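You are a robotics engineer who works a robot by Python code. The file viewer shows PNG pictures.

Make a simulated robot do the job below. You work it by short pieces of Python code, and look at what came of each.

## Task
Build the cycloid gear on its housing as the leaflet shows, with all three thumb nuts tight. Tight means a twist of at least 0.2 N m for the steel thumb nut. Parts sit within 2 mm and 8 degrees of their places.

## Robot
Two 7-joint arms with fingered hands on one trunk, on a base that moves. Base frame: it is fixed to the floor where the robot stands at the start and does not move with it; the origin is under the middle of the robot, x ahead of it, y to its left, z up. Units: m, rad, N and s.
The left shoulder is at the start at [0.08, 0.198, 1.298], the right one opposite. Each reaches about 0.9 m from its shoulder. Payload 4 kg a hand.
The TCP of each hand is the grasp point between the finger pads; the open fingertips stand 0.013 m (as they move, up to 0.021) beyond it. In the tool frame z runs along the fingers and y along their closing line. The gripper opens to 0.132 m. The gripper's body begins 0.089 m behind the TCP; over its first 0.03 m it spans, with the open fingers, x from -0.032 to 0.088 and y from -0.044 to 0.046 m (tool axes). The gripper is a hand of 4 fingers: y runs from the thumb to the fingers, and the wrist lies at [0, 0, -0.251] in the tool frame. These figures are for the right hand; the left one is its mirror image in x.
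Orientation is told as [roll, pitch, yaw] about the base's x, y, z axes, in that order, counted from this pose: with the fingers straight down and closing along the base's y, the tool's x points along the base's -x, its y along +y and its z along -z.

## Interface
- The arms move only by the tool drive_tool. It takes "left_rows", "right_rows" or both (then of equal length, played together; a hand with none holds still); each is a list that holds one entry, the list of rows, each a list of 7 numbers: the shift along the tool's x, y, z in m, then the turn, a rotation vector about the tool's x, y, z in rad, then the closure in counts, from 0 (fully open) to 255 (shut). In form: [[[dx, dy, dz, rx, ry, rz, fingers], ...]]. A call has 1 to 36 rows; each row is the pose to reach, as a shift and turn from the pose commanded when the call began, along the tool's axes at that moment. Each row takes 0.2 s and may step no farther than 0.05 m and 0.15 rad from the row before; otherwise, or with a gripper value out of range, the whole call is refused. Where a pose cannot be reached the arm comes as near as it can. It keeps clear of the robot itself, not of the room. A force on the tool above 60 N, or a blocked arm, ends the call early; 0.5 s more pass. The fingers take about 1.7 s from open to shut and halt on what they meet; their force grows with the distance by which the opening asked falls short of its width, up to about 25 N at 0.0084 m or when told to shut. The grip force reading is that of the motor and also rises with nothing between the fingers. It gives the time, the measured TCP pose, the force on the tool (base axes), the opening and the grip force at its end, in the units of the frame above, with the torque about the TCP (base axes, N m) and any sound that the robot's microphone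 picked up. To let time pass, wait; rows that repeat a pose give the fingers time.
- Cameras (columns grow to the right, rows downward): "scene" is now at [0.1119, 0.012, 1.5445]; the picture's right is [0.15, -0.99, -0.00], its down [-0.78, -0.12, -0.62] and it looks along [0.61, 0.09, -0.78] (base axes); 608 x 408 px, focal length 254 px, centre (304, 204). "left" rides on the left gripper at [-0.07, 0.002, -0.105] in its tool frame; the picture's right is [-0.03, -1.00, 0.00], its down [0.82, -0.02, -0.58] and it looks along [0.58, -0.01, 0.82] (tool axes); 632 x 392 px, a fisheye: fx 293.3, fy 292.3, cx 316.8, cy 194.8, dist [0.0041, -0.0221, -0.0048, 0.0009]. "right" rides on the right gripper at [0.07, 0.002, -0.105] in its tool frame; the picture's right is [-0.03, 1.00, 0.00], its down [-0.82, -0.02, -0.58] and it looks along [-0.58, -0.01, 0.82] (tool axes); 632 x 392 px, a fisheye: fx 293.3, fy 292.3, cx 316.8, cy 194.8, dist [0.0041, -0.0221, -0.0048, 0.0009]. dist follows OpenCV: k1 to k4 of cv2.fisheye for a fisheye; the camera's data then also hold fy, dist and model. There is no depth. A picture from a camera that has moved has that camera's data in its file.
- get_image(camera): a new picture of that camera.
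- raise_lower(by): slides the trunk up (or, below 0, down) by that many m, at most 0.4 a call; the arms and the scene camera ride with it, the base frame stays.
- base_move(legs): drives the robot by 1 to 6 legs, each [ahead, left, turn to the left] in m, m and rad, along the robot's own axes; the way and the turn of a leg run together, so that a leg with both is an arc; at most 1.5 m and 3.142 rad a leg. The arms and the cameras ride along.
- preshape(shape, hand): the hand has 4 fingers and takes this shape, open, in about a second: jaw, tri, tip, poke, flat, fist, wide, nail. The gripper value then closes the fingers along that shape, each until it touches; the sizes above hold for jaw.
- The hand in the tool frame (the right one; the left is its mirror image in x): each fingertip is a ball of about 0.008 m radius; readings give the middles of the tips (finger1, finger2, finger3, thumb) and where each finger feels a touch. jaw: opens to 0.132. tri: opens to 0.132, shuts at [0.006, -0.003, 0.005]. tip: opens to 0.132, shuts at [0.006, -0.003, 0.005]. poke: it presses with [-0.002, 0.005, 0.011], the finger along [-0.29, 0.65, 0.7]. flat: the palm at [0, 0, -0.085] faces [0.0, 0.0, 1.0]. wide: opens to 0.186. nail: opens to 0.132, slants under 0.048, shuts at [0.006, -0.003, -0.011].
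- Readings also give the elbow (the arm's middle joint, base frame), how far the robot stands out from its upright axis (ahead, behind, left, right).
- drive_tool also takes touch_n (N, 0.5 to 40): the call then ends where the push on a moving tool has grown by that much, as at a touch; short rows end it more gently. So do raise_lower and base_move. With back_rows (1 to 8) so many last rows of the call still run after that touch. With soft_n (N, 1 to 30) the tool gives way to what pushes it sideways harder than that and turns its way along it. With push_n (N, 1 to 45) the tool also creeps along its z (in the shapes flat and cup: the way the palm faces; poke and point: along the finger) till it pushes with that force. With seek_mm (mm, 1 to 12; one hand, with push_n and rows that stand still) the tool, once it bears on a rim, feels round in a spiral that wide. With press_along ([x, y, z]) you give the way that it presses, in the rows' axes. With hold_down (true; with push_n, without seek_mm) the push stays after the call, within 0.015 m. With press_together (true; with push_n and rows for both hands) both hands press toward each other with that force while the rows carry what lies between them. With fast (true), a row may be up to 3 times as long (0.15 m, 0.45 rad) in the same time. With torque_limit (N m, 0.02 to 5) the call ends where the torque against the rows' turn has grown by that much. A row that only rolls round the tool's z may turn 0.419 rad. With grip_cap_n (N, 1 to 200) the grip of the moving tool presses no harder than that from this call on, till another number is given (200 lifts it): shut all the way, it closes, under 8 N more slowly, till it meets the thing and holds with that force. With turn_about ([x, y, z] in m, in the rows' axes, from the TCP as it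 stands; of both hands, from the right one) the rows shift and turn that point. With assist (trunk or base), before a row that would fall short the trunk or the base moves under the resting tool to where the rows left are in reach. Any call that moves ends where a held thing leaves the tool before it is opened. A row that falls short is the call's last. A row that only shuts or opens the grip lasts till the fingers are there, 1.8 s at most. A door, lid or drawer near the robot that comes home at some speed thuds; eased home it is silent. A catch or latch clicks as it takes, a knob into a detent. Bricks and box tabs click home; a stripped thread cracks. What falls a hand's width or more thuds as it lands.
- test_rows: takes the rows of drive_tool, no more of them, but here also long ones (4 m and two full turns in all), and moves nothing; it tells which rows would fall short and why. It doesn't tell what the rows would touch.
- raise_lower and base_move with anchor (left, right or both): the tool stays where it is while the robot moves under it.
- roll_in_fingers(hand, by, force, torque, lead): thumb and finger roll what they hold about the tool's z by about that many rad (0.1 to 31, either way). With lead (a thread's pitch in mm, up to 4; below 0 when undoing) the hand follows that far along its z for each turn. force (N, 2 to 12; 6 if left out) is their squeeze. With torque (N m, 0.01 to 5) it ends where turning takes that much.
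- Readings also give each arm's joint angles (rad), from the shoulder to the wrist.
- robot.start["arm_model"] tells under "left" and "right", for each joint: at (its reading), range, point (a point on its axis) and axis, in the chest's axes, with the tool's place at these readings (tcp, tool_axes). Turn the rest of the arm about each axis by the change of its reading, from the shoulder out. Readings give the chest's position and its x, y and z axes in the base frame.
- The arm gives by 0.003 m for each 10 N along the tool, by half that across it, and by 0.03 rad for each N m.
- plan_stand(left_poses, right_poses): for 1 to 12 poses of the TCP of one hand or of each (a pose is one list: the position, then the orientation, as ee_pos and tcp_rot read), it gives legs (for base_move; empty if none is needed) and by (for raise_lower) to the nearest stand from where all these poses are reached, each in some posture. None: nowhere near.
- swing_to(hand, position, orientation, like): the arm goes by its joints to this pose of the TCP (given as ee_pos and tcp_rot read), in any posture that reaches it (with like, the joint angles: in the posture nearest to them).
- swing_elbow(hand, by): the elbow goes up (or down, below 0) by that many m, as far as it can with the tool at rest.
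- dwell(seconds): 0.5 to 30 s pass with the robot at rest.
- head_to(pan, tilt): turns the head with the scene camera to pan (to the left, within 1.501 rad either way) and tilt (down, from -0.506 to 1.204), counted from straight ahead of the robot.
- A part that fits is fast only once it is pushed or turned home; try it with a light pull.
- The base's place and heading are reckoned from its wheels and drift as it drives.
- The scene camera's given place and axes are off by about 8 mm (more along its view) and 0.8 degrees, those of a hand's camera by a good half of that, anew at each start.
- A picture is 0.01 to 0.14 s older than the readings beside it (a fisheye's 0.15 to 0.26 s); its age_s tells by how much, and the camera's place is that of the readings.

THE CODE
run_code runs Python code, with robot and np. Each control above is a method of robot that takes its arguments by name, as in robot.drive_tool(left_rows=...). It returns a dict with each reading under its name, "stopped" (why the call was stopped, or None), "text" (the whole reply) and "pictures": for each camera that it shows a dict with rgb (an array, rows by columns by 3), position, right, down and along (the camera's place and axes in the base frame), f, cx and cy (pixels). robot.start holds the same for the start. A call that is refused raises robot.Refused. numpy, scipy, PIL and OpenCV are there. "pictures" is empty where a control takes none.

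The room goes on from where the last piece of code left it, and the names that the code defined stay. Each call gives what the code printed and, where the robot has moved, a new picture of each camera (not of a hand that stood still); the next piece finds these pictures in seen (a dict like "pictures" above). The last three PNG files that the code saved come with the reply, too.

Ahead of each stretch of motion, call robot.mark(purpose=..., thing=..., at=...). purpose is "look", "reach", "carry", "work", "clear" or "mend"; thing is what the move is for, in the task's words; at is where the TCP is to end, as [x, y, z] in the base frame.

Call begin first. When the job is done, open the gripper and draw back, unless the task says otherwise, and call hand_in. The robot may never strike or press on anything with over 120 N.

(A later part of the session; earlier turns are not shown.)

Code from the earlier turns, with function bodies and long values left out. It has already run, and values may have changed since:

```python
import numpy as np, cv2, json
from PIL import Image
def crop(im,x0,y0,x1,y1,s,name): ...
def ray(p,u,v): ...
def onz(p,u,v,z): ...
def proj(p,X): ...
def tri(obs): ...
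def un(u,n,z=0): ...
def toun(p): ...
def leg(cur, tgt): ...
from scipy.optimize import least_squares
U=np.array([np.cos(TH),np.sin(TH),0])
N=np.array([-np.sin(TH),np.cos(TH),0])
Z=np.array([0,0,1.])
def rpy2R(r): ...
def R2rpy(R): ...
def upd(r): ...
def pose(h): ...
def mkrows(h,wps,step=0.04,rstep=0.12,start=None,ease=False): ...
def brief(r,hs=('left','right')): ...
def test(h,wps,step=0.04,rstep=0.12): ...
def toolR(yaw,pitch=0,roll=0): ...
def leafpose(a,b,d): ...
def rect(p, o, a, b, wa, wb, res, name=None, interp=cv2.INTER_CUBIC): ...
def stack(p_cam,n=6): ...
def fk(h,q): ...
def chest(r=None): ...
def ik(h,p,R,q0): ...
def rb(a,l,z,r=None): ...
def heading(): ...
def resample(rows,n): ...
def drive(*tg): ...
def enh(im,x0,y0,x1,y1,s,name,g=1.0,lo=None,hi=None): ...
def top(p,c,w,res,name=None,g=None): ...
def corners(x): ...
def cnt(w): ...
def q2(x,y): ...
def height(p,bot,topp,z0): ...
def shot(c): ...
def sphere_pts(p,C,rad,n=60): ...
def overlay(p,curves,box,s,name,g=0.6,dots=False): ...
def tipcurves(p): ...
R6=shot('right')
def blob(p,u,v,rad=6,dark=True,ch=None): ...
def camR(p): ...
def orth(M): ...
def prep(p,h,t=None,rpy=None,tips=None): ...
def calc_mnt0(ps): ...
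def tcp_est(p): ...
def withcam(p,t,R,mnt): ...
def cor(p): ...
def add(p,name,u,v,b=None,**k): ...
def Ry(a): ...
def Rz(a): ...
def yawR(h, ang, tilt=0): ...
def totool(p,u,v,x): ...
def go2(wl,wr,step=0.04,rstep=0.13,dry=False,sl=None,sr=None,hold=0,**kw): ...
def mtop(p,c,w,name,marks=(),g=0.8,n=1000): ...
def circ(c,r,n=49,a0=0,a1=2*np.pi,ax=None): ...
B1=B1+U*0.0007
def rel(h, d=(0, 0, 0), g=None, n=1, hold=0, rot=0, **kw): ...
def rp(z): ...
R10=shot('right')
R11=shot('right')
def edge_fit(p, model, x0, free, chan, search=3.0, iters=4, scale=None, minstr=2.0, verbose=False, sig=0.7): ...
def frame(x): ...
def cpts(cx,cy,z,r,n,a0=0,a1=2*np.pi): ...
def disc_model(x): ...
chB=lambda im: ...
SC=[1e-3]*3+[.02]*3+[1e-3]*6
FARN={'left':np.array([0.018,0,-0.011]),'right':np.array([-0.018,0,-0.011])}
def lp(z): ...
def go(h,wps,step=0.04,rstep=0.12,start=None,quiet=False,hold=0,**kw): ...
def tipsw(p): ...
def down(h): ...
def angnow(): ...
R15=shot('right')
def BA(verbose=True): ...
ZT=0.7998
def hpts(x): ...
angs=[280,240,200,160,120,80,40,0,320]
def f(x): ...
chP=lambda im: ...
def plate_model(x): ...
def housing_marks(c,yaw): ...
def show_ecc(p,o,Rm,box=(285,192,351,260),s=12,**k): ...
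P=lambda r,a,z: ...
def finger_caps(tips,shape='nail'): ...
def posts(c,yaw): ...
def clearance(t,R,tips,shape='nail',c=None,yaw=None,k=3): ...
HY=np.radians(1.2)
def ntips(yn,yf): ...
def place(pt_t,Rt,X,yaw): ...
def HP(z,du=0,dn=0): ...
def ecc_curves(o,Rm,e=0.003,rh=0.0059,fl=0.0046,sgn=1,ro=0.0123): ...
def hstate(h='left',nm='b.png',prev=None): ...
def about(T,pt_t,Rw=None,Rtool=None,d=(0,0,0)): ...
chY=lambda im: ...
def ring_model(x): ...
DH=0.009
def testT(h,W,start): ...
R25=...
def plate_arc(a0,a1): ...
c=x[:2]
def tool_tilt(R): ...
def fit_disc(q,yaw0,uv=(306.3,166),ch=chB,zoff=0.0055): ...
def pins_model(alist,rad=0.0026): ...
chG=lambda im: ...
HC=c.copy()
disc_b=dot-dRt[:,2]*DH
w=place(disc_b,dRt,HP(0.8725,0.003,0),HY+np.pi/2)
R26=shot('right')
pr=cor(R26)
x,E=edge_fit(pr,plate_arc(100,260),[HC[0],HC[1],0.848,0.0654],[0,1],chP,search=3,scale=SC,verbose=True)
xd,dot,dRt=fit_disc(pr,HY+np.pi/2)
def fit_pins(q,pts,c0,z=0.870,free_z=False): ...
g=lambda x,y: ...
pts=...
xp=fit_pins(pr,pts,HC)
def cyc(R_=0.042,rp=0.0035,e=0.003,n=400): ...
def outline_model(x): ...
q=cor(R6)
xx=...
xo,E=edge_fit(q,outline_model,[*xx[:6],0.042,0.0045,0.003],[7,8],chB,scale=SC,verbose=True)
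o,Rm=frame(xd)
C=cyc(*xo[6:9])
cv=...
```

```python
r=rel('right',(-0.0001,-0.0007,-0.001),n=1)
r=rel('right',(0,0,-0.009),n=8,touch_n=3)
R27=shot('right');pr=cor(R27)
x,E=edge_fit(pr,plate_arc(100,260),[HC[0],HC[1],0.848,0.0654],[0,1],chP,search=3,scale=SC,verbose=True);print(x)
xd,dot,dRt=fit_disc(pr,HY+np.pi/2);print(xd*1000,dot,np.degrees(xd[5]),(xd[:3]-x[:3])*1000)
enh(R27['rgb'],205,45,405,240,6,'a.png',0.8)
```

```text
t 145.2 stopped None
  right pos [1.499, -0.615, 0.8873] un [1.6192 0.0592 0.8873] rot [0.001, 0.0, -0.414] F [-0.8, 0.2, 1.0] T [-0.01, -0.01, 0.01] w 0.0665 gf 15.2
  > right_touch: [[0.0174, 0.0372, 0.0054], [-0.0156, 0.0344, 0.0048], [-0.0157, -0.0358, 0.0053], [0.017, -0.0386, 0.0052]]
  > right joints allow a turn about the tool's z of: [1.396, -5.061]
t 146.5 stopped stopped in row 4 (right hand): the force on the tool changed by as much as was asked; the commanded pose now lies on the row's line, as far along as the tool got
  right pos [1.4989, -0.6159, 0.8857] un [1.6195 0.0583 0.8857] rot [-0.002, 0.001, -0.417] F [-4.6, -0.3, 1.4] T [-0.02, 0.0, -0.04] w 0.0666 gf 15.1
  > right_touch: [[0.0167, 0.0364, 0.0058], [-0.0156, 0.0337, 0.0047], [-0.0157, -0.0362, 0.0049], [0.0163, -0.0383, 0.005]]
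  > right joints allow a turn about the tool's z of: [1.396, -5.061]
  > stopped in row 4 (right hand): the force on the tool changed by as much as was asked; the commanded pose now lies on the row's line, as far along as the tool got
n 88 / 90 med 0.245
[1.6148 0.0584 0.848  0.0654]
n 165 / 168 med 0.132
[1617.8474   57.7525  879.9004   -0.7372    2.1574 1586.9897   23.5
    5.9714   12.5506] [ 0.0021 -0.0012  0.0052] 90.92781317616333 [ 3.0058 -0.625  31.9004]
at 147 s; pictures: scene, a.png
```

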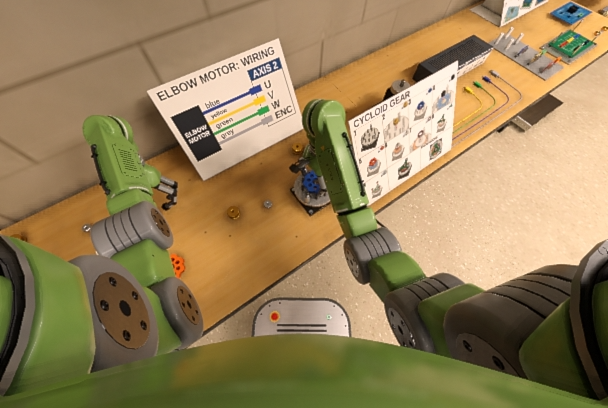

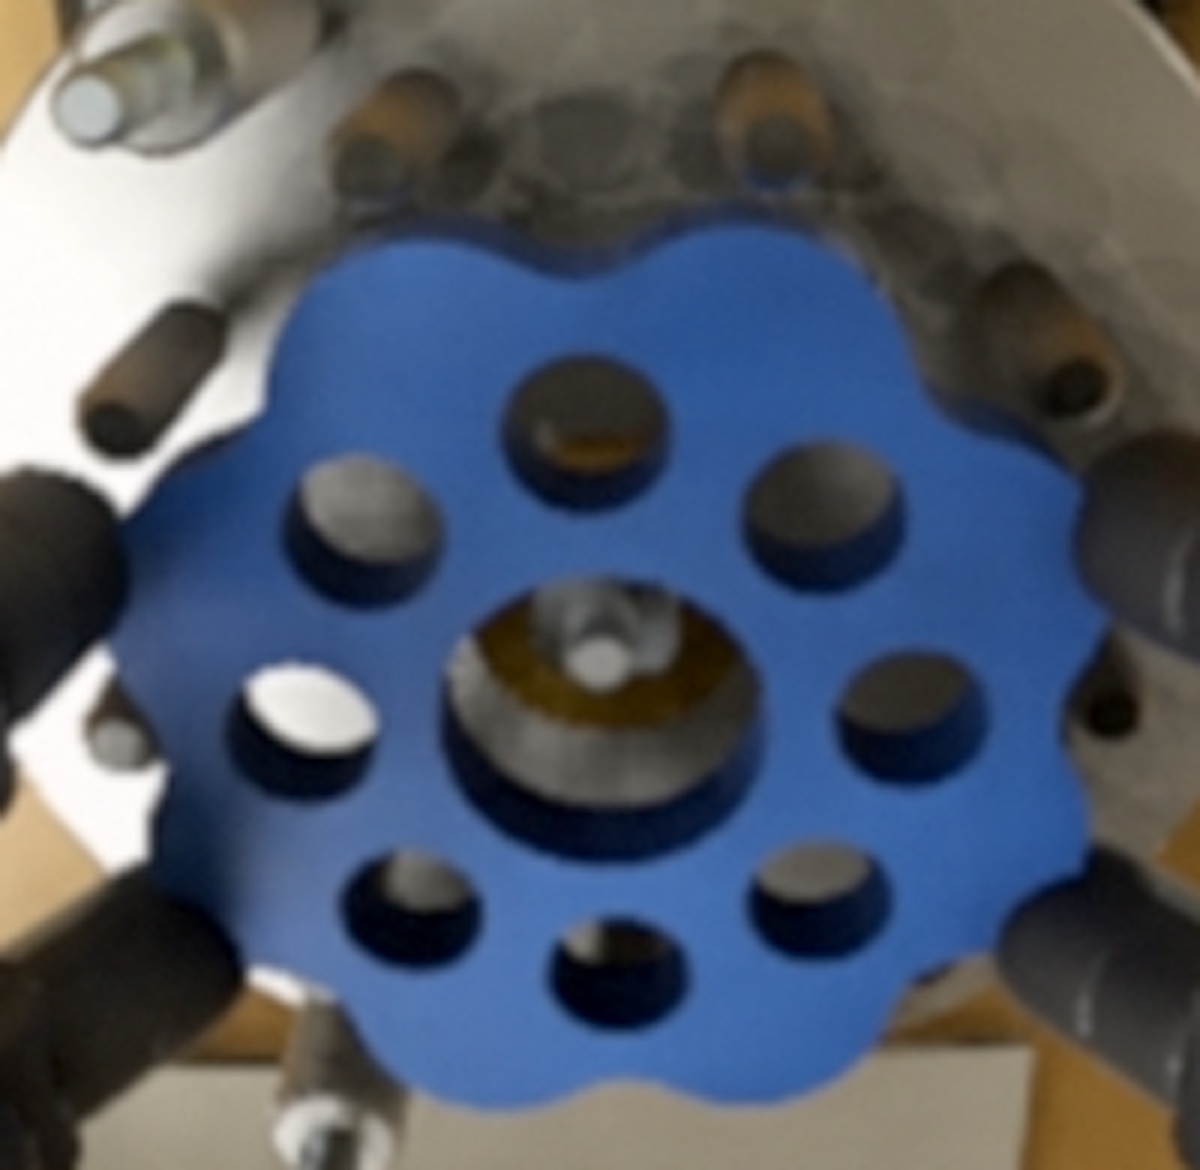

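```python
def dstate(nm='a.png',yaw0=None,ch=chB,h='right',arc=(100,260)):
    p=shot(h);q=cor(p)
    x,E=edge_fit(q,plate_arc(*arc),[HC[0],HC[1],0.848,0.0654],[0,1],chP,search=3,scale=SC)
    xd,a,b=fit_disc(q,HY+np.pi/2 if yaw0 is None else yaw0,ch=ch);print('in hand',a,'yaw',np.degrees(xd[5]),'rel',(xd[:3]-x[:3])*1000,'housing',x)
    enh(p['rgb'],205,45,405,240,5,nm,0.8);return p,q
def fun(r,h): 
    m=re.search(h+r'_mean force: \[(.*?)\]',r['text']);F=np.array([float(a) for a in m.group(1).split(',')]) if m else np.array(r[h+'_force']);print('F un',toun(F),'T un',toun(r[h+'_ft_torque']))
import re
r=rel('right',(-0.0008,-0.0001,0),n=1,hold=2);fun(r,'right')
r=rel('right',(0,0,-0.007),n=7,touch_n=4);fun(r,'right')
R28,pr=dstate()
```

```text
t 147.2 stopped None
  right pos [1.4989, -0.6159, 0.886] un [1.6195 0.0583 0.886 ] rot [-0.002, 0.003, -0.414] F [-0.1, -0.6, -0.3] T [-0.02, 0.0, 0.0] w 0.0666 gf 14.5
  > left_mean force: [0.14, 0.09, 0.32]
  > right_mean force: [-1.25, 0.18, -0.15]
  > right_touch: [[0.0167, 0.037, 0.0047], [-0.0165, 0.0342, 0.0053], [-0.0164, -0.0352, 0.005], [0.0167, -0.0381, 0.0051]]
  > right joints allow a turn about the tool's z of: [1.396, -5.061]
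F un [-1.2127 -0.3525 -0.15  ] T un [-0.0182 -0.0083  0.    ]
t 149.0 stopped stopped in row 7 (right hand): the force on the tool changed by as much as was asked; the commanded pose now lies on the row's line, as far along as the tool got
  right pos [1.4977, -0.6157, 0.88] un [1.6183 0.058  0.88  ] rot [-0.002, 0.003, -0.414] F [-0.1, -0.3, -0.9] T [-0.02, 0.0, -0.05] w 0.0666 gf 14.7
  > right_touch: [[0.0171, 0.0366, 0.0057], [-0.0159, 0.035, 0.0052], [-0.0157, -0.0362, 0.0049], [0.0181, -0.0382, 0.0052]]
  > right joints allow a turn about the tool's z of: [1.222, -5.061]
  > stopped in row 7 (right hand): the force on the tool changed by as much as was asked; the commanded pose now lies on the row's line, as far along as the tool got
F un [ 0.0329 -0.3145 -0.9   ] T un [-0.0182 -0.0083 -0.05  ]
n 166 / 168 med 0.121
in hand [ 0.0019 -0.0012  0.0057] yaw 91.04417332074846 rel [ 2.9857 -0.3539 26.2806] housing [1.6143 0.0576 0.848  0.0654]
at 149 s; pictures: scene, right, a.png
```

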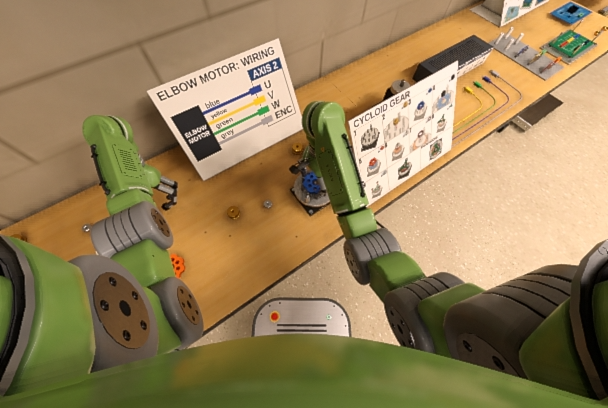

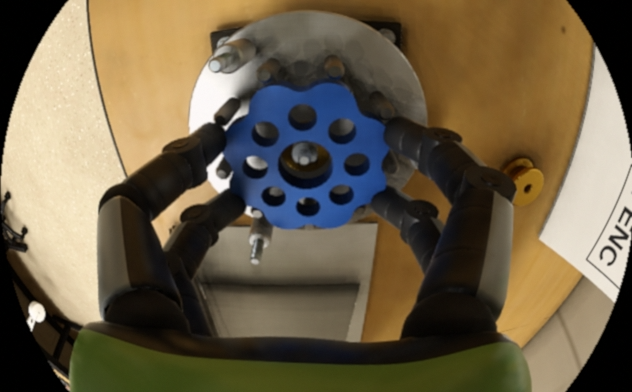

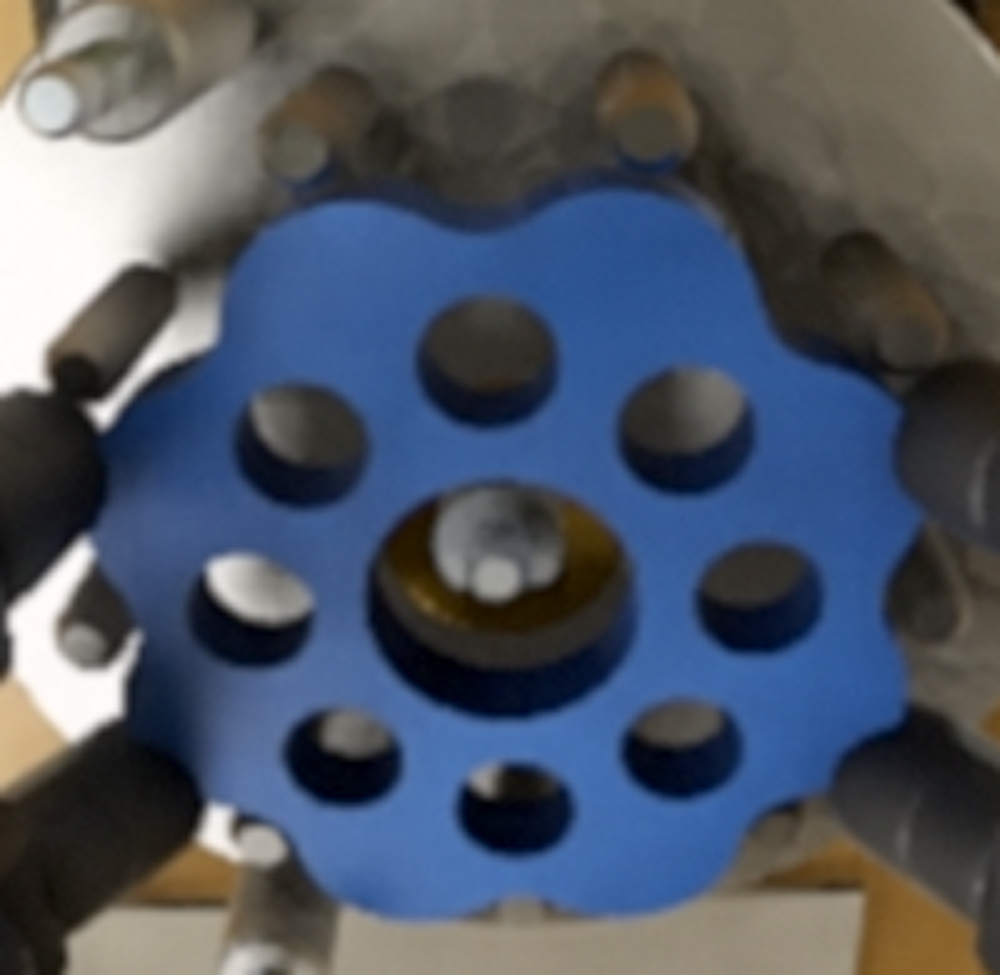

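```python
robot.mark(purpose="clear",thing="blue disc",at=list(pr['T'][0]+Z*0.03))
r=rel('right',(0,0,0),g=cnt(0.083),n=1,hold=1)
r=rel('right',(0,0,0.03),n=3,hold=1)
R29=shot('right');pr=cor(R29)
x,E=edge_fit(pr,plate_arc(100,260),[HC[0],HC[1],0.848,0.0654],[0,1],chP,search=3,scale=SC);print(x)
xd,E=edge_fit(pr,disc_model,[x[0]+0.0028,x[1],0.857,0,0,HY,0.0235,0.006,0.0126],[0,1,2,3,4,5],chB,search=4,scale=SC,verbose=True);print((xd[:3]-x[:3])*1000,xd[3:6])
enh(R29['rgb'],205,15,425,215,5,'a.png',0.8)
```

```text
t 150.7 stopped None
  right pos [1.4972, -0.6155, 0.8801] un [1.6177 0.058  0.8801] rot [-0.001, 0.001, -0.41] F [-1.2, 0.0, 0.3] T [-0.02, 0.03, 0.16] w 0.0838 gf 0.1
  > left_mean force: [-0.26, -0.01, 0.26]
  > right_mean force: [-1.19, -0.64, 0.07]
  > right_touch: [[0.0125, 0.0552, 0.0047], -, -, -]
  > right joints allow a turn about the tool's z of: [1.222, -5.061]
t 151.7 stopped None
  right pos [1.4988, -0.616, 0.9094] un [1.6194 0.0582 0.9094] rot [0.0, 0.002, -0.414] F [0.6, -0.3, -0.4] T [-0.02, -0.01, -0.01] w 0.0838 gf 0.1
  > right joints allow a turn about the tool's z of: [1.396, -5.236]
[1.6146 0.0578 0.848  0.0654]
n 168 / 168 med 0.128
[ 3.2921 -1.1904 12.291 ] [ 0.004  -0.0061  0.0564]
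at 152 s; pictures: scene, right, a.png
```

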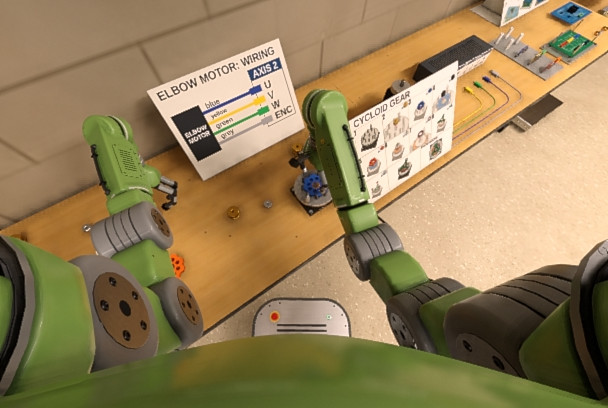

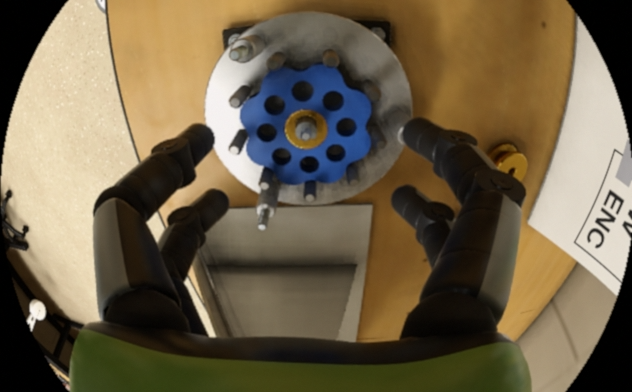

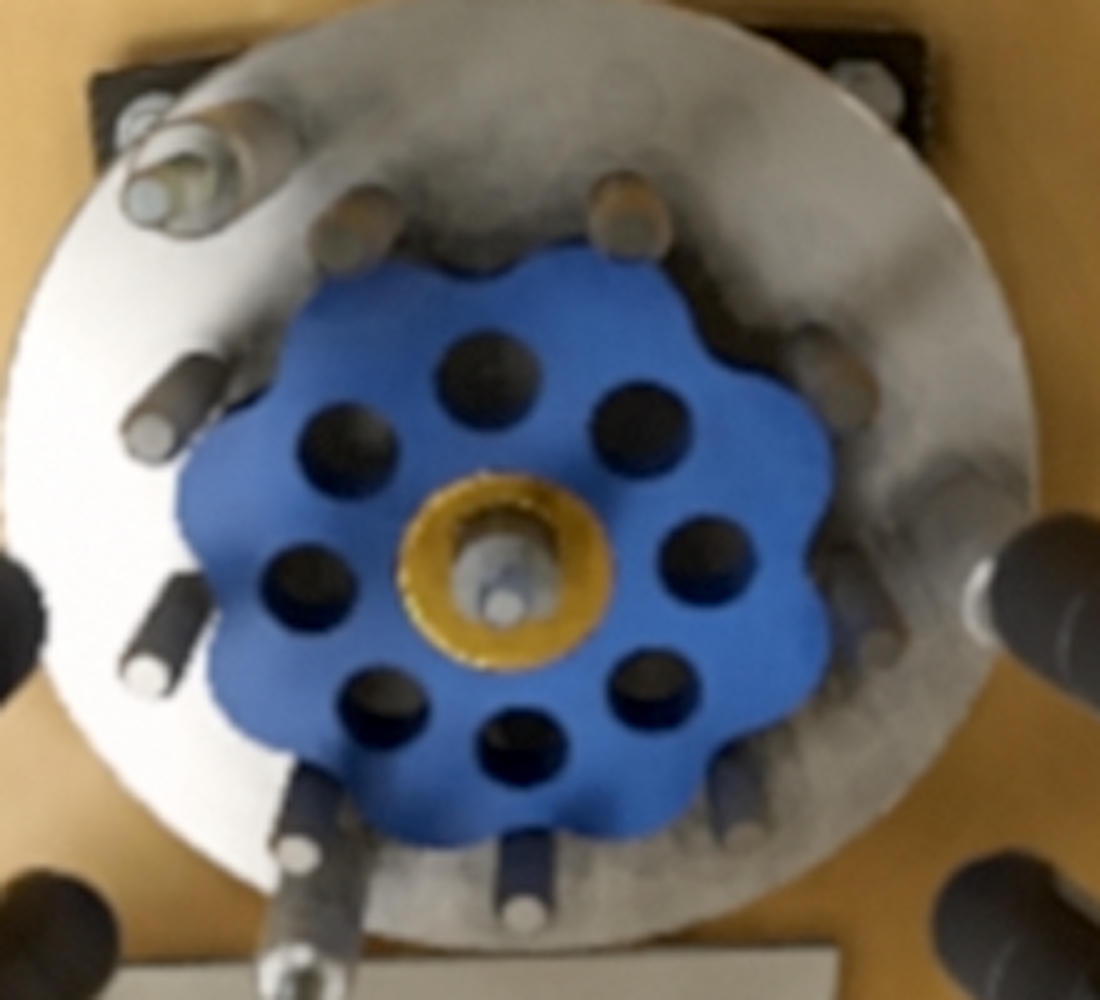

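```python
for z in (0.857,0.858,0.860):
    xe,E=edge_fit(pr,ring_model,[x[0]+0.003,x[1]-0.001,z,0.0124],[0,1,3],chY,scale=SC);print(z,(xe[:2]-x[:2])*1000,xe[3])
g=lambda a,b:(205+a/5-.4,15+b/5-.4)
for z in (0.873,0.875,0.877): print(z,(toun(onz(pr,*g(503,606),z))[:2]-x[:2])*1000)
pts={240:g(150,437),280:g(146,675),320:g(299,852),0:g(524,911),40:g(742,828),200:g(341,247),160:g(627,232)}
for z in (0.870,0.872): xp=fit_pins(pr,pts,HC,z)
c=un(xp[0],xp[1],0.8675)
mtop(pr,c,0.036,'a.png',[circ(c,0.006),c],g=1.0)
q=cor(R28);a=mtop(q,un(1.6143,0.0576,0.8675),0.036,'b.png',[],g=0.8)
```

```text
0.857 [ 4.6148 -1.3465] 0.012915507525303606
0.858 [ 4.2079 -1.3138] 0.012836108955318188
0.86 [ 3.3808 -1.2376] 0.012683538028133911
0.873 [ 1.887 -1.071]
0.875 [ 1.0114 -0.9916]
0.877 [ 0.1357 -0.9122]
pins [1.6164 0.0568 0.0287 0.0428] 1.6443380058774433 [ 0.07 -0.05  0.37 -0.05 -0.21 -0.39 -0.02 -0.69  0.39  1.02 -0.6   0.13
  0.09 -0.02]
pins [1.6156 0.0568 0.0287 0.0422] 1.6443379879834314 [ 0.07 -0.05  0.37 -0.05 -0.21 -0.39 -0.02 -0.69  0.39  1.02 -0.6   0.13
  0.09 -0.02]
at 152 s; pictures: a.png, b.png
```

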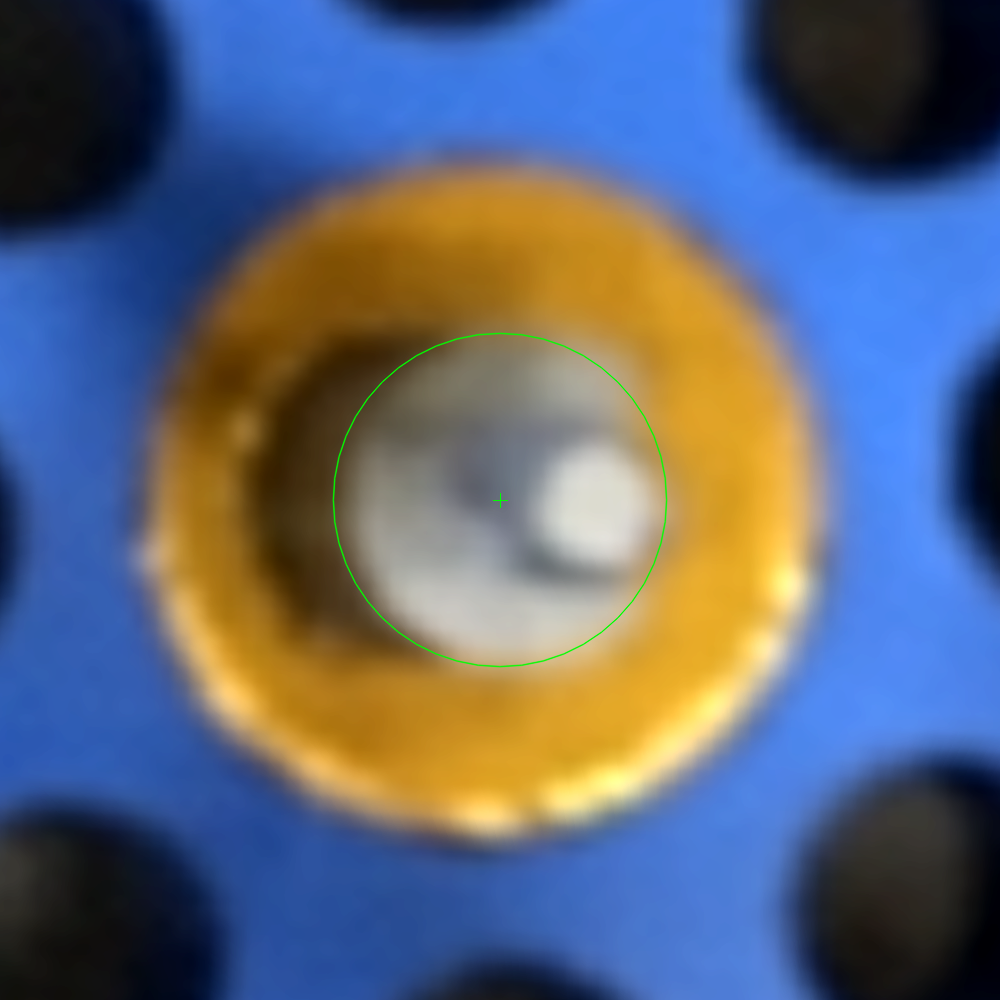

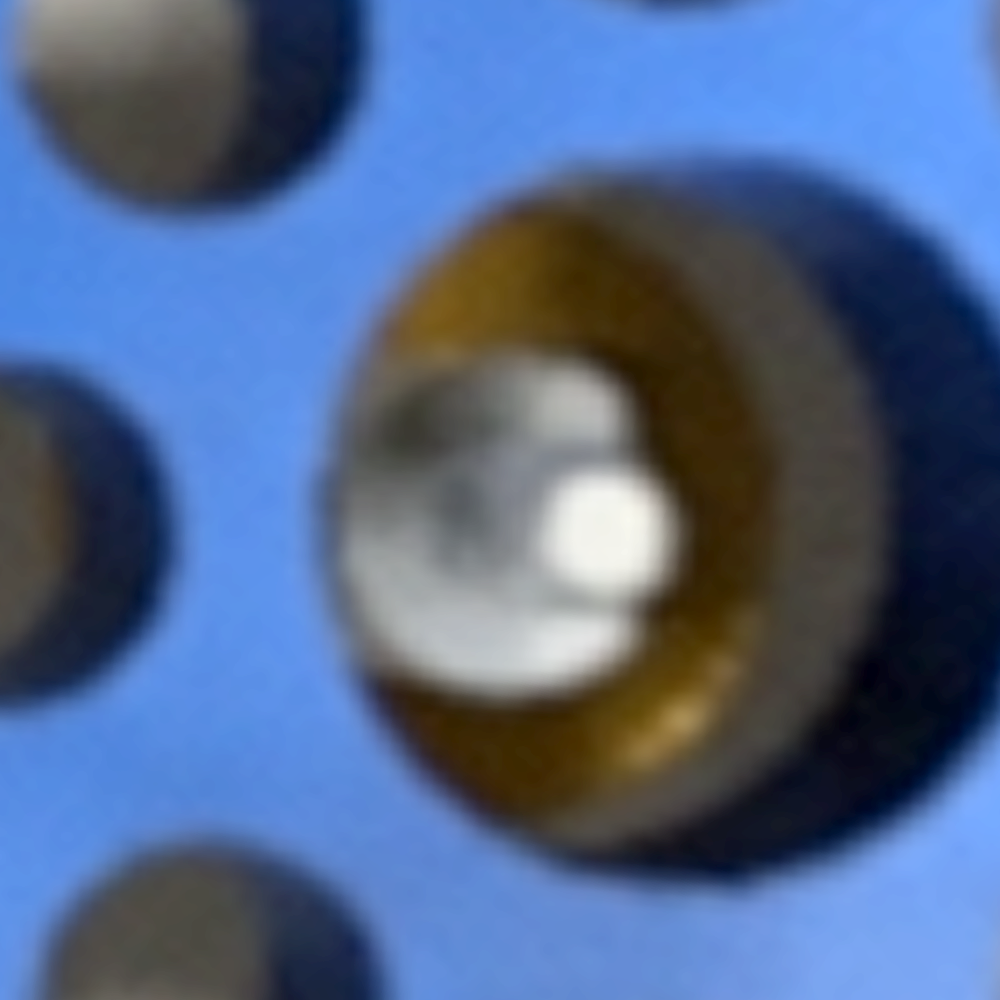

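```python
L30=shot('left');pl=cor(L30)
chD=lambda im:-im.mean(2)
def far_arc(a0,a1):
    def m(x):
        P,Q=cpts(x[0],x[1],x[2],x[3],50,np.radians(a0),np.radians(a1));T=np.array([U,N,Z]);return P@T,Q@T,np.zeros(len(P))
    return m
k1=onz(pl,319.5,196.5,ZT+0.0088)
xk,E=edge_fit(pl,far_arc(74-95,74+95),[*toun(k1),0.0122],[0,1,3],chD,scale=SC,verbose=True);print(xk)
K1=un(*xk[:3])
a=top(pl,K1,0.036,0.000036);a=enh(a,0,0,1000,1000,1,None,g=0.8,lo=0,hi=45).copy();cv2.circle(a,(500,500),int(xk[3]/0.000036),(0,255,0),1);cv2.drawMarker(a,(500,500),(0,255,0));Image.fromarray(a).save('a.png')
print(toun(onz(pl,367,124,ZT+0.025)),toun(onz(pl,349,58,ZT+0.025)),toun(pl['T'][0]+pl['T'][1]@FARN['left']))
```

```text
n 50 / 50 med 0.065
[1.1845 0.2813 0.8086 0.0123]
[1.1514 0.2436 0.8248] [1.152  0.208  0.8248] [1.1884 0.2817 0.851 ]
at 152 s; pictures: a.png
```

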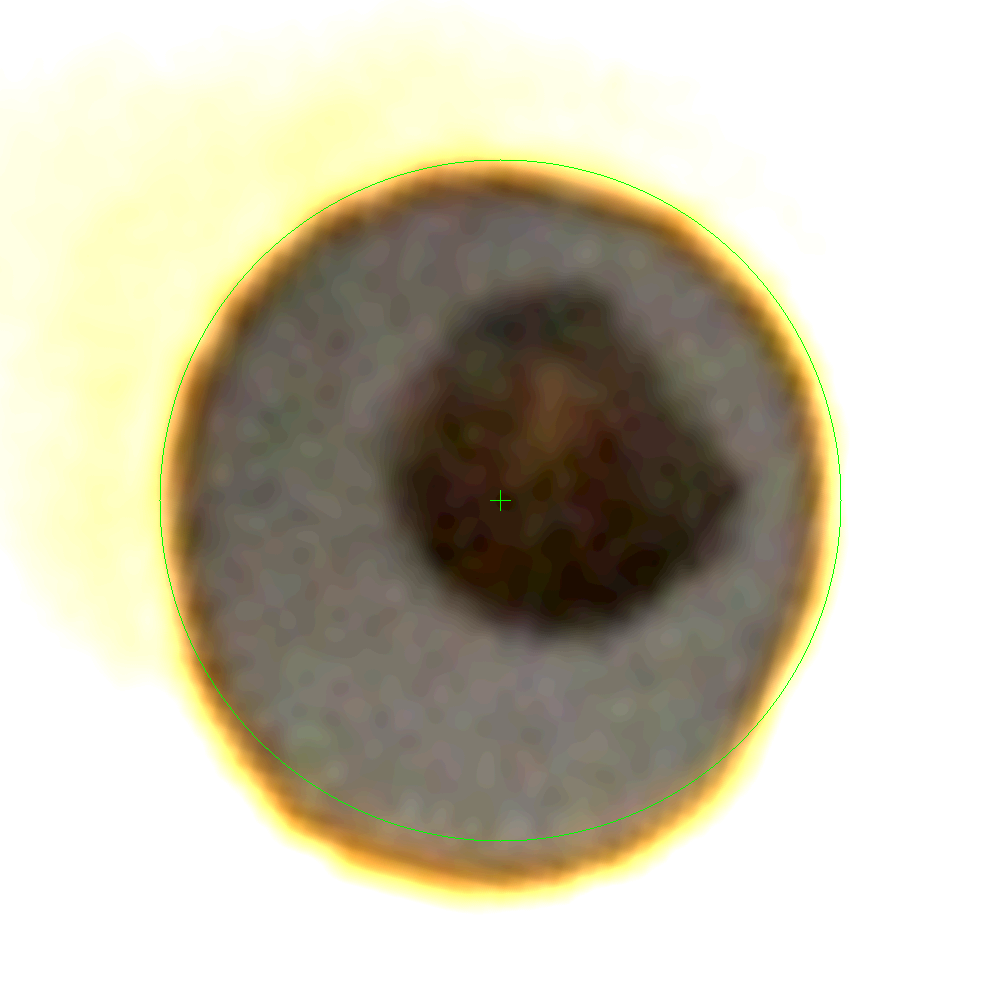

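```python
RK=yawR('left',75.5,18)
def kp(z): return np.r_[K1[:2],z]-RK@FARN['left']
wl=[(kp(ZT+0.028),RK,None,0.005),(kp(ZT+0.0145),RK,None,0.004)]
wr=[(un(1.635,-0.05,0.915),yawR('right',28),None),(un(1.685,-0.14,0.91),yawR('right',35),None),(un(1.76,-0.22,0.905),yawR('right',35),None)]
robot.mark(purpose="reach",thing="black eccentric",at=list(kp(ZT+0.009)))
go2(wl,wr,sl=pl['T'],sr=pr['T'],dry=True)
r=go2(wl,wr,sl=pl['T'],sr=pr['T'],hold=1)
L31=shot('left');pl=cor(L31)
xk,E=edge_fit(pl,far_arc(75-70,75+70),[*toun(K1),0.0123],[0,1],chD,scale=SC,verbose=True);print(xk)
K1=un(*xk[:3]);tw=tipsw(pl);mid=(tw[1]+tw[2])/2;print(toun(mid),toun(K1-mid)*1000)
a=top(pl,K1,0.036,0.000036);a=enh(a,0,0,1000,1000,1,None,g=0.8,lo=0,hi=45).copy();cv2.circle(a,(500,500),int(xk[3]/0.000036),(0,255,0),1);cv2.drawMarker(a,(500,500),(0,255,0));Image.fromarray(a).save('a.png')
```

```text
10 right hand would fall short: row 8 (row 8: the arm would meet the robot's body; short by 0.012 m and 0.0 rad; another posture of the arm reaches the last pose; with assist the robot looks for a place from which the rows are in reach)
left fingertips at the last pose, as now bent (base frame): [[1.193, -0.276, 0.826], [1.215, -0.249, 0.815], [1.174, -0.216, 0.815], [1.153, -0.243, 0.826]]
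right fingertips at the last pose, as now bent (base frame): [[1.484, -0.882, 0.901], [1.52, -0.876, 0.901], [1.538, -0.972, 0.899], [1.503, -0.98, 0.9]]
t 153.8 stopped None
  left pos [1.1813, -0.2491, 0.8157] un [1.1787 0.2611 0.8157] rot [0.001, -0.312, -2.253] F [-0.1, 0.2, 0.1] T [0.03, -0.01, -0.04] w 0.0353 gf 0.2
  right pos [1.4845, -0.8454, 0.9088] un [ 1.7011 -0.1566  0.9088] rot [0.006, 0.001, 0.182] F [-0.1, 0.5, -0.4] T [-0.02, 0.01, 0.03] w 0.0839 gf 0.2
  > right hand out of reach, approached as far as the arm can: row 8 (row 8: the arm would meet the robot's body; short by 0.012 m and 0.0 rad)
  > left joints allow a turn about the tool's z of: [3.665, -2.793]
  > right joints allow a turn about the tool's z of: [2.443, -0.524]
n 50 / 50 med 0.135
[1.1845 0.2813 0.8086 0.0123]
[1.1847 0.2813 0.8204] [ -0.2441   0.0258 -11.7604]
at 154 s; pictures: scene, right, left, a.png
```

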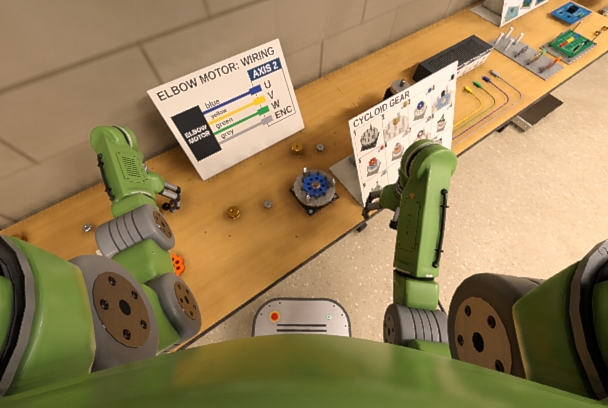

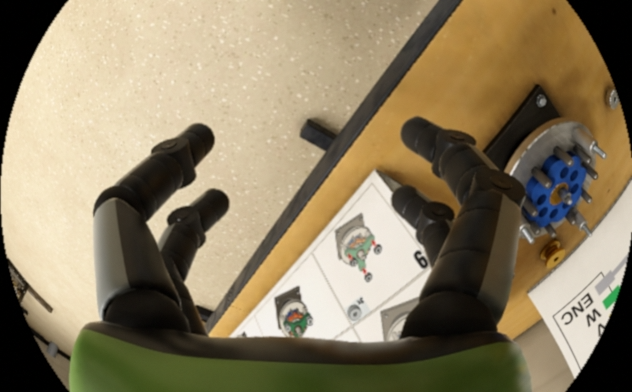

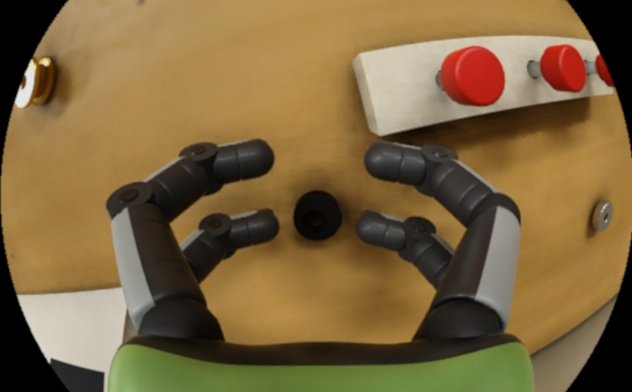

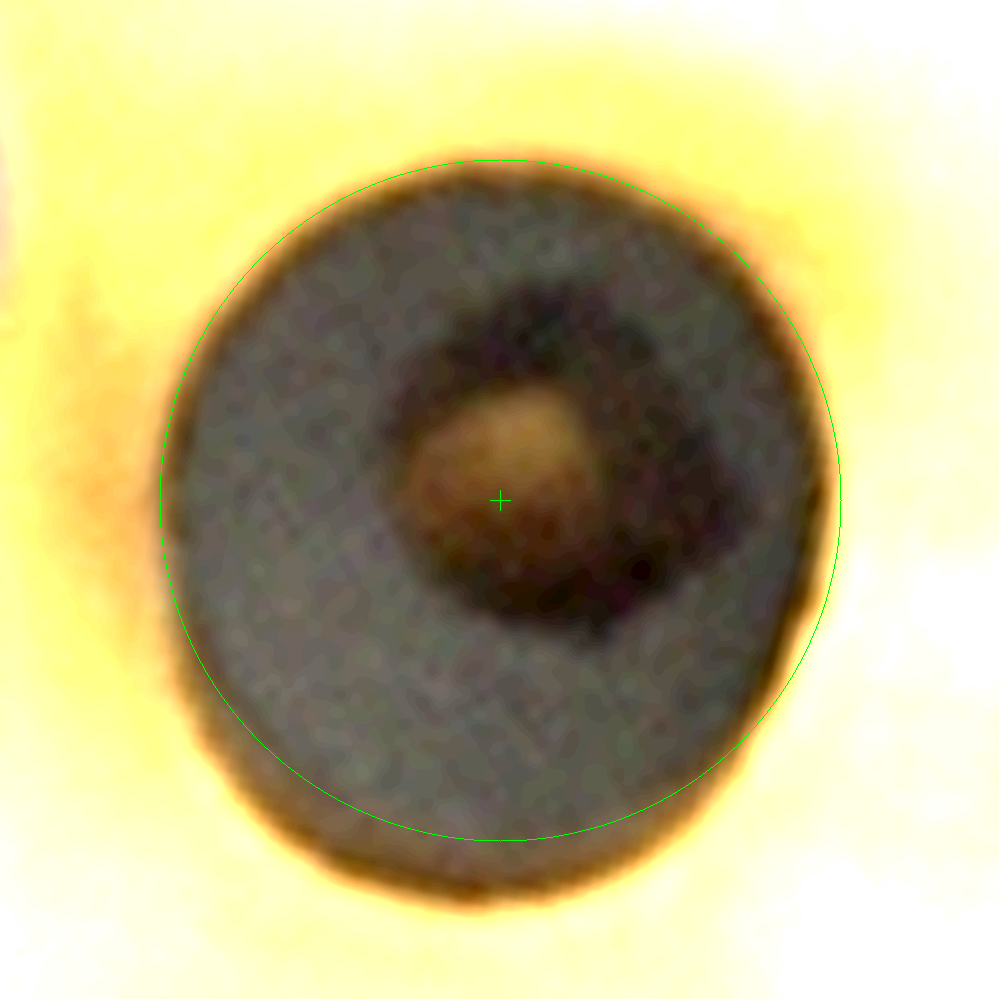

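```python
r=rel('left',(-0.0002,0,-0.0075),g=cnt(0.032),n=2,grip_cap_n=6)
r=rel('left',(0,0,-0.001),n=1,hold=3,push_n=3,press_along=down('left'))
r=rel('left',(0,0,0),g=255,grip_cap_n=6,push_n=3,press_along=down('left'),hold=1)
L32=shot('left');print(L32['tips'])
robot.mark(purpose="carry",thing="black eccentric",at=list(HP(0.88)))
r=rel('left',(0,0,0.018),n=3,hold=1)
L33=shot('left');Image.fromarray(np.hstack([enh(a['rgb'],280,185,360,265,8,None,0.5) for a in (L32,L33)])).save('a.png')
```

```text
t 154.6 stopped None
  left pos [1.183, -0.247, 0.8089] un [1.1794 0.2638 0.8089] rot [0.001, -0.312, -2.253] F [0.0, -0.7, 0.5] T [-0.01, 0.01, 0.02] w 0.0322 gf 0.1
  > left joints allow a turn about the tool's z of: [3.665, -2.793]
t 155.8 stopped None
  left pos [1.1836, -0.2481, 0.8049] un [1.1804 0.263  0.8049] rot [0.003, -0.309, -2.254] F [-0.4, 0.4, 2.5] T [0.07, 0.0, 0.03] w 0.0321 gf 0.1
  > left_mean force: [0.07, 0.29, 0.59]
  > left_touch: [-, [0.0229, 0.019, -0.0027], [0.0233, -0.0201, -0.0028], -]
  > right_mean force: [0.31, 0.17, 0.0]
  > left joints allow a turn about the tool's z of: [3.665, -2.618]
t 161.2 stopped None
  left pos [1.1819, -0.248, 0.8043] un [1.1788 0.2624 0.8043] rot [0.002, -0.311, -2.254] F [-0.3, 0.8, 0.5] T [0.03, 0.01, -0.02] w 0.0079 gf 6.0
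  > left_mean force: [-0.42, -0.61, 0.34]
  > left_touch: [-, [0.0178, 0.0116, -0.0115], [0.0195, -0.0116, -0.011], -]
  > right_mean force: [-0.12, -0.28, 0.13]
  > left joints allow a turn about the tool's z of: [3.665, -2.618]
[[-0.0183  0.0041 -0.0112]
 [ 0.0179  0.0182 -0.0118]
 [ 0.0182 -0.0179 -0.0119]
 [-0.0185 -0.0081 -0.011 ]]
t 162.9 stopped None
  left pos [1.1824, -0.2492, 0.8198] un [1.1797 0.2615 0.8198] rot [0.002, -0.313, -2.254] F [0.2, 0.7, 0.6] T [-0.01, 0.01, 0.0] w 0.0079 gf 5.8
  > left_touch: [-, [0.0177, 0.0125, -0.0114], [0.0179, -0.0118, -0.0116], -]
  > left joints allow a turn about the tool's z of: [3.665, -2.793]
at 164 s; pictures: scene, left, a.png
```

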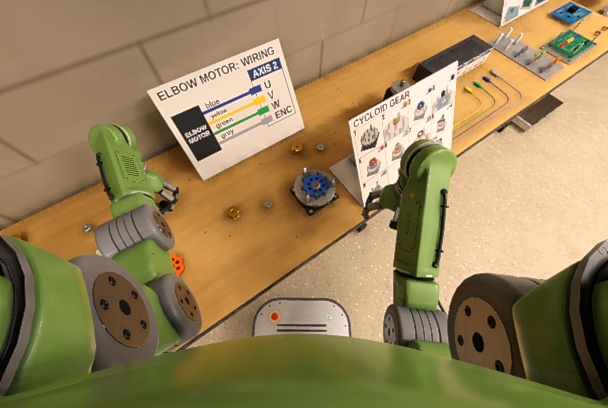

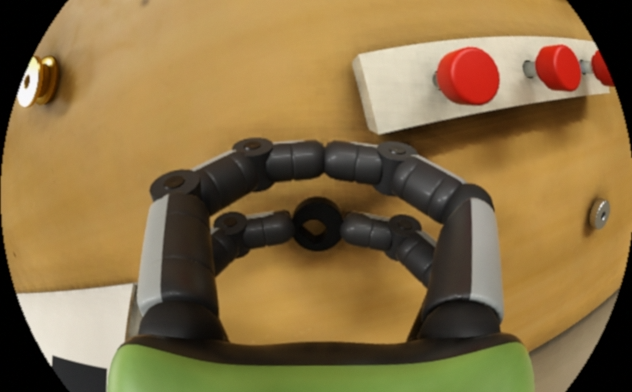

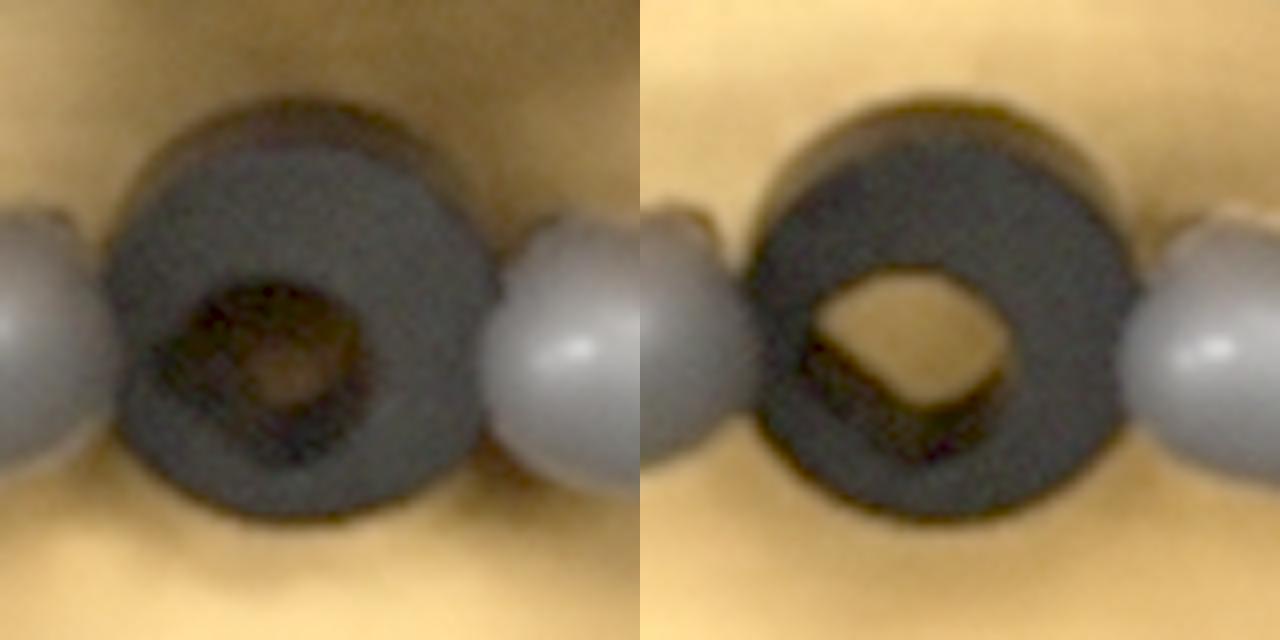

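```python
q32=cor(L32);q=cor(L33)
ztop=ZT+0.009+(q['T'][0][2]-q32['T'][0][2])
def blk_model(x):
    # x: centre(3), tilt(2), yaw(flat normal), 6 ro, 7 rh, 8 fl, 9 e, 10 h ; view direction va relative to yaw
    o,Rm=frame(x);va=np.radians(40);ch=0.0006;A=[];sg=[]
    A.append(cpts(0,0,-ch,x[6],24,va-1.0,va+1.0));A.append(cpts(0,0,-x[10]+ch,x[6],20,va+np.pi-0.9,va+np.pi+0.9))
    A.append(cpts(x[9],0,-ch,x[7],20,va+np.pi-1.0,va+np.pi+1.05))
    A.append(cpts(x[9],0,-x[10]+ch,x[7],8,np.radians(50),np.radians(95)))
    s=np.linspace(-0.0022,0.0028,16);P=np.stack([np.full(16,x[9]+x[8]),s,np.full(16,-x[10]+ch)],1);A.append((P,P+[0,1e-4,0]))
    P=np.vstack([a[0] for a in A]);Q=np.vstack([a[1] for a in A]);return o+P@Rm.T,o+Q@Rm.T,np.zeros(len(P))
c=toun(onz(q,280+302/8-.44,185+335/8-.44,ztop))
x0=[*c,0,0,np.radians(36.5),0.0122,0.0061,0.0048,0.0028,0.009]
xk,E=edge_fit(q,blk_model,x0,[0,1,5,6,7,8,9],lambda im:im[...,0],search=2.5,scale=SC,verbose=True);print(xk*1000,np.degrees(xk[5]))
o,Rm=frame(xk)
a=overlay(q,[proj(q,c) for c in ecc_curves(o,Rm,e=xk[9],rh=xk[7],fl=xk[8],sgn=-1,ro=xk[6])],(285,190,350,258),14,None,g=0.5)
for e in E: cv2.circle(a,tuple(np.round((e-[285,190]+.5)*14).astype(int).tolist()),2,(255,0,0),-1)
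Image.fromarray(a).save('a.png')
```

```text
n 88 / 88 med 0.118
[1184.5949  280.5973  825.4913    0.        0.      573.3717   12.5777
    5.9577    3.9859    2.7196    9.    ] 32.8517789366538
at 164 s; pictures: a.png
```

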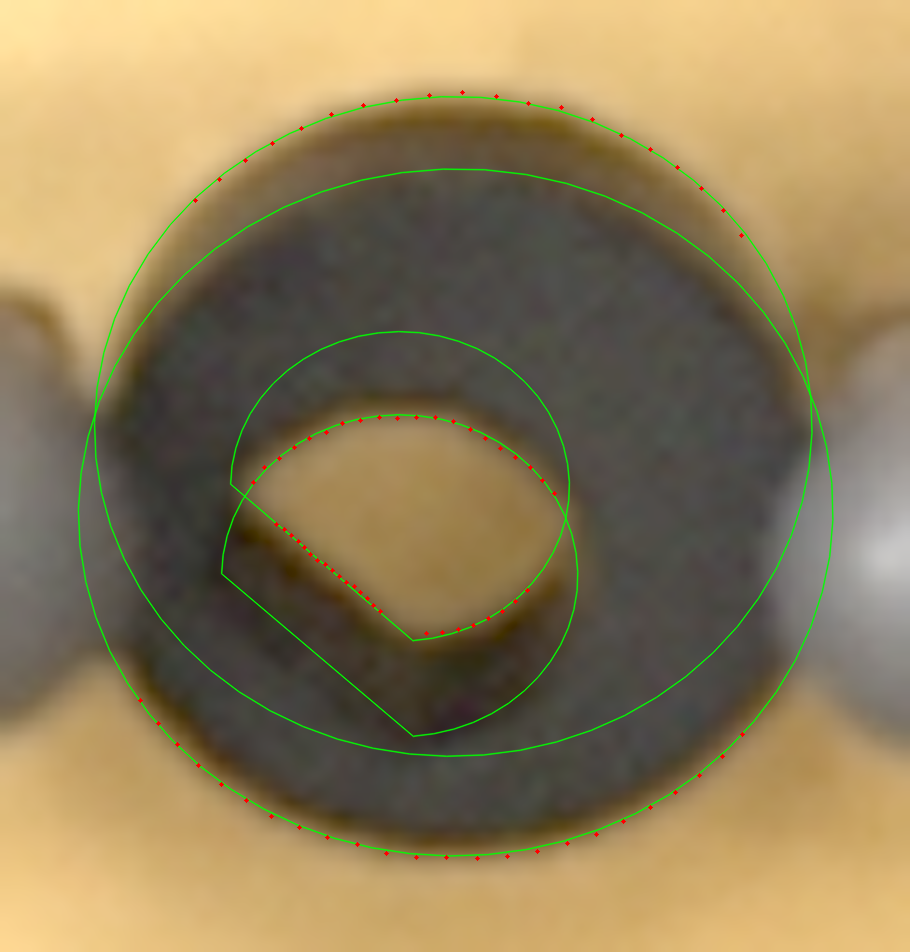

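```python
xk[5]=np.radians(33.5);o,Rm=frame(xk);t,R=q['T']
ot,Rt=R.T@(o-t),R.T@Rm;hole_t=ot+Rt[:,0]*0.00275-Rt[:,2]*0.009;print(ot,hole_t)
HC=np.array([1.6134,0.0567]);HY=np.radians(1.3)
w1=place(hole_t,Rt,HP(0.908,-0.03,0.01),HY);w2=place(hole_t,Rt,HP(0.897),HY);w3=place(hole_t,Rt,HP(0.8795),HY)
W=[(t+Z*0.04+U*0.02,None,None,0.025),(un(1.36,0.17,0.905),yawR('left',60,18),None),w1+(None,),w2+(None,0.015),w3+(None,0.008)]
testT('left',W,q['T'])
for zb in (0.867,0.865):
    tt,RR_=place(hole_t,Rt,HP(zb),HY);print(clearance(tt,RR_,L33['tips'],k=4),clearance(tt,RR_,ntips(0.0225,0.0225),k=4))
```

```text
[ 0.0176  0.0002 -0.0112] [ 0.0223  0.002  -0.0033]
19 every row is in reach
[(5.0, 'stud330'), (5.6, 'pin120'), (5.7, 'pin320'), (7.0, 'stud210')] [(3.7, 'stud330'), (4.9, 'pin120'), (5.4, 'pin320'), (7.6, 'pin240')]
[(3.7, 'pin120'), (3.8, 'pin320'), (4.0, 'stud330'), (6.6, 'off210')] [(2.8, 'stud330'), (3.2, 'pin120'), (3.6, 'pin320'), (5.7, 'pin240')]
at 166 s; pictures: scene
```

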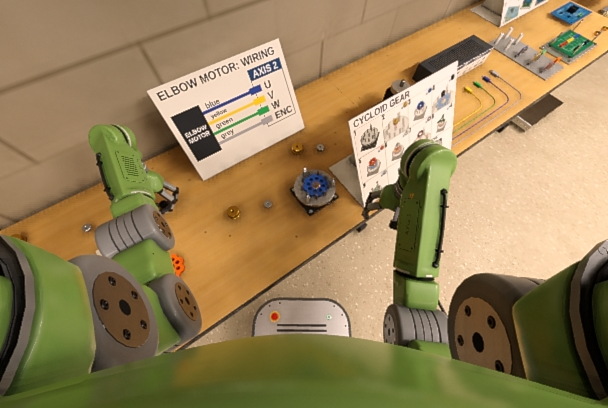

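```python
r=go('left',W,start=q['T'],hold=2,rstep=0.13)
def fit_plate(q,z=0.848,free_z=True):
    x,E=edge_fit(q,plate_model,[HC[0],HC[1],z,0.0654],[0,1],chP,search=4,scale=SC)
    if free_z: x,E=edge_fit(q,plate_model,x,[0,1,2],chP,search=2,scale=SC,verbose=True)
    return x
def hstate(h='left',nm='b.png',prev=None,g=0.6):
    p=shot(h);q=cor(p);x=fit_plate(q)
    t,R=q['T'];X=toun(t+R@hole_t);print('housing',x,'hole rel mm',(X-x[:3])*1000,'yaw',np.degrees(np.arctan2((R@Rt)[:,0]@N,(R@Rt)[:,0]@U)))
    ims=[enh(a['rgb'],285,185,355,260,11,None,g) for a in ([prev,p] if prev else [p])]
    Image.fromarray(np.hstack(ims)).save(nm);q['hx']=x;return p,q
L34,pl=hstate(prev=L33)
overlay(pl,[proj(pl,c) for c in housing_marks(pl['hx'][:2],HY)],(190,80,450,340),5,'a.png')
```

```text
t 172.8 stopped None
  left pos [1.4721, -0.6187, 0.8836] un [1.5962 0.0447 0.8836] rot [-0.002, -0.314, -2.807] F [-0.9, -0.2, -0.1] T [0.0, 0.01, 0.01] w 0.0078 gf 5.6
  > left_mean force: [0.11, 0.02, -0.24]
  > left_touch: [-, [0.018, 0.0116, -0.011], [0.0186, -0.012, -0.0124], -]
  > right_mean force: [0.11, 0.2, 0.21]
  > left joints allow a turn about the tool's z of: [4.014, -2.443]
n 78 / 120 med 0.244
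housing [1.6122 0.0574 0.848  0.0654] hole rel mm [ 0.9136  1.1784 31.6051] yaw 1.641972107237103
at 173 s; pictures: scene, left, b.png, a.png
```

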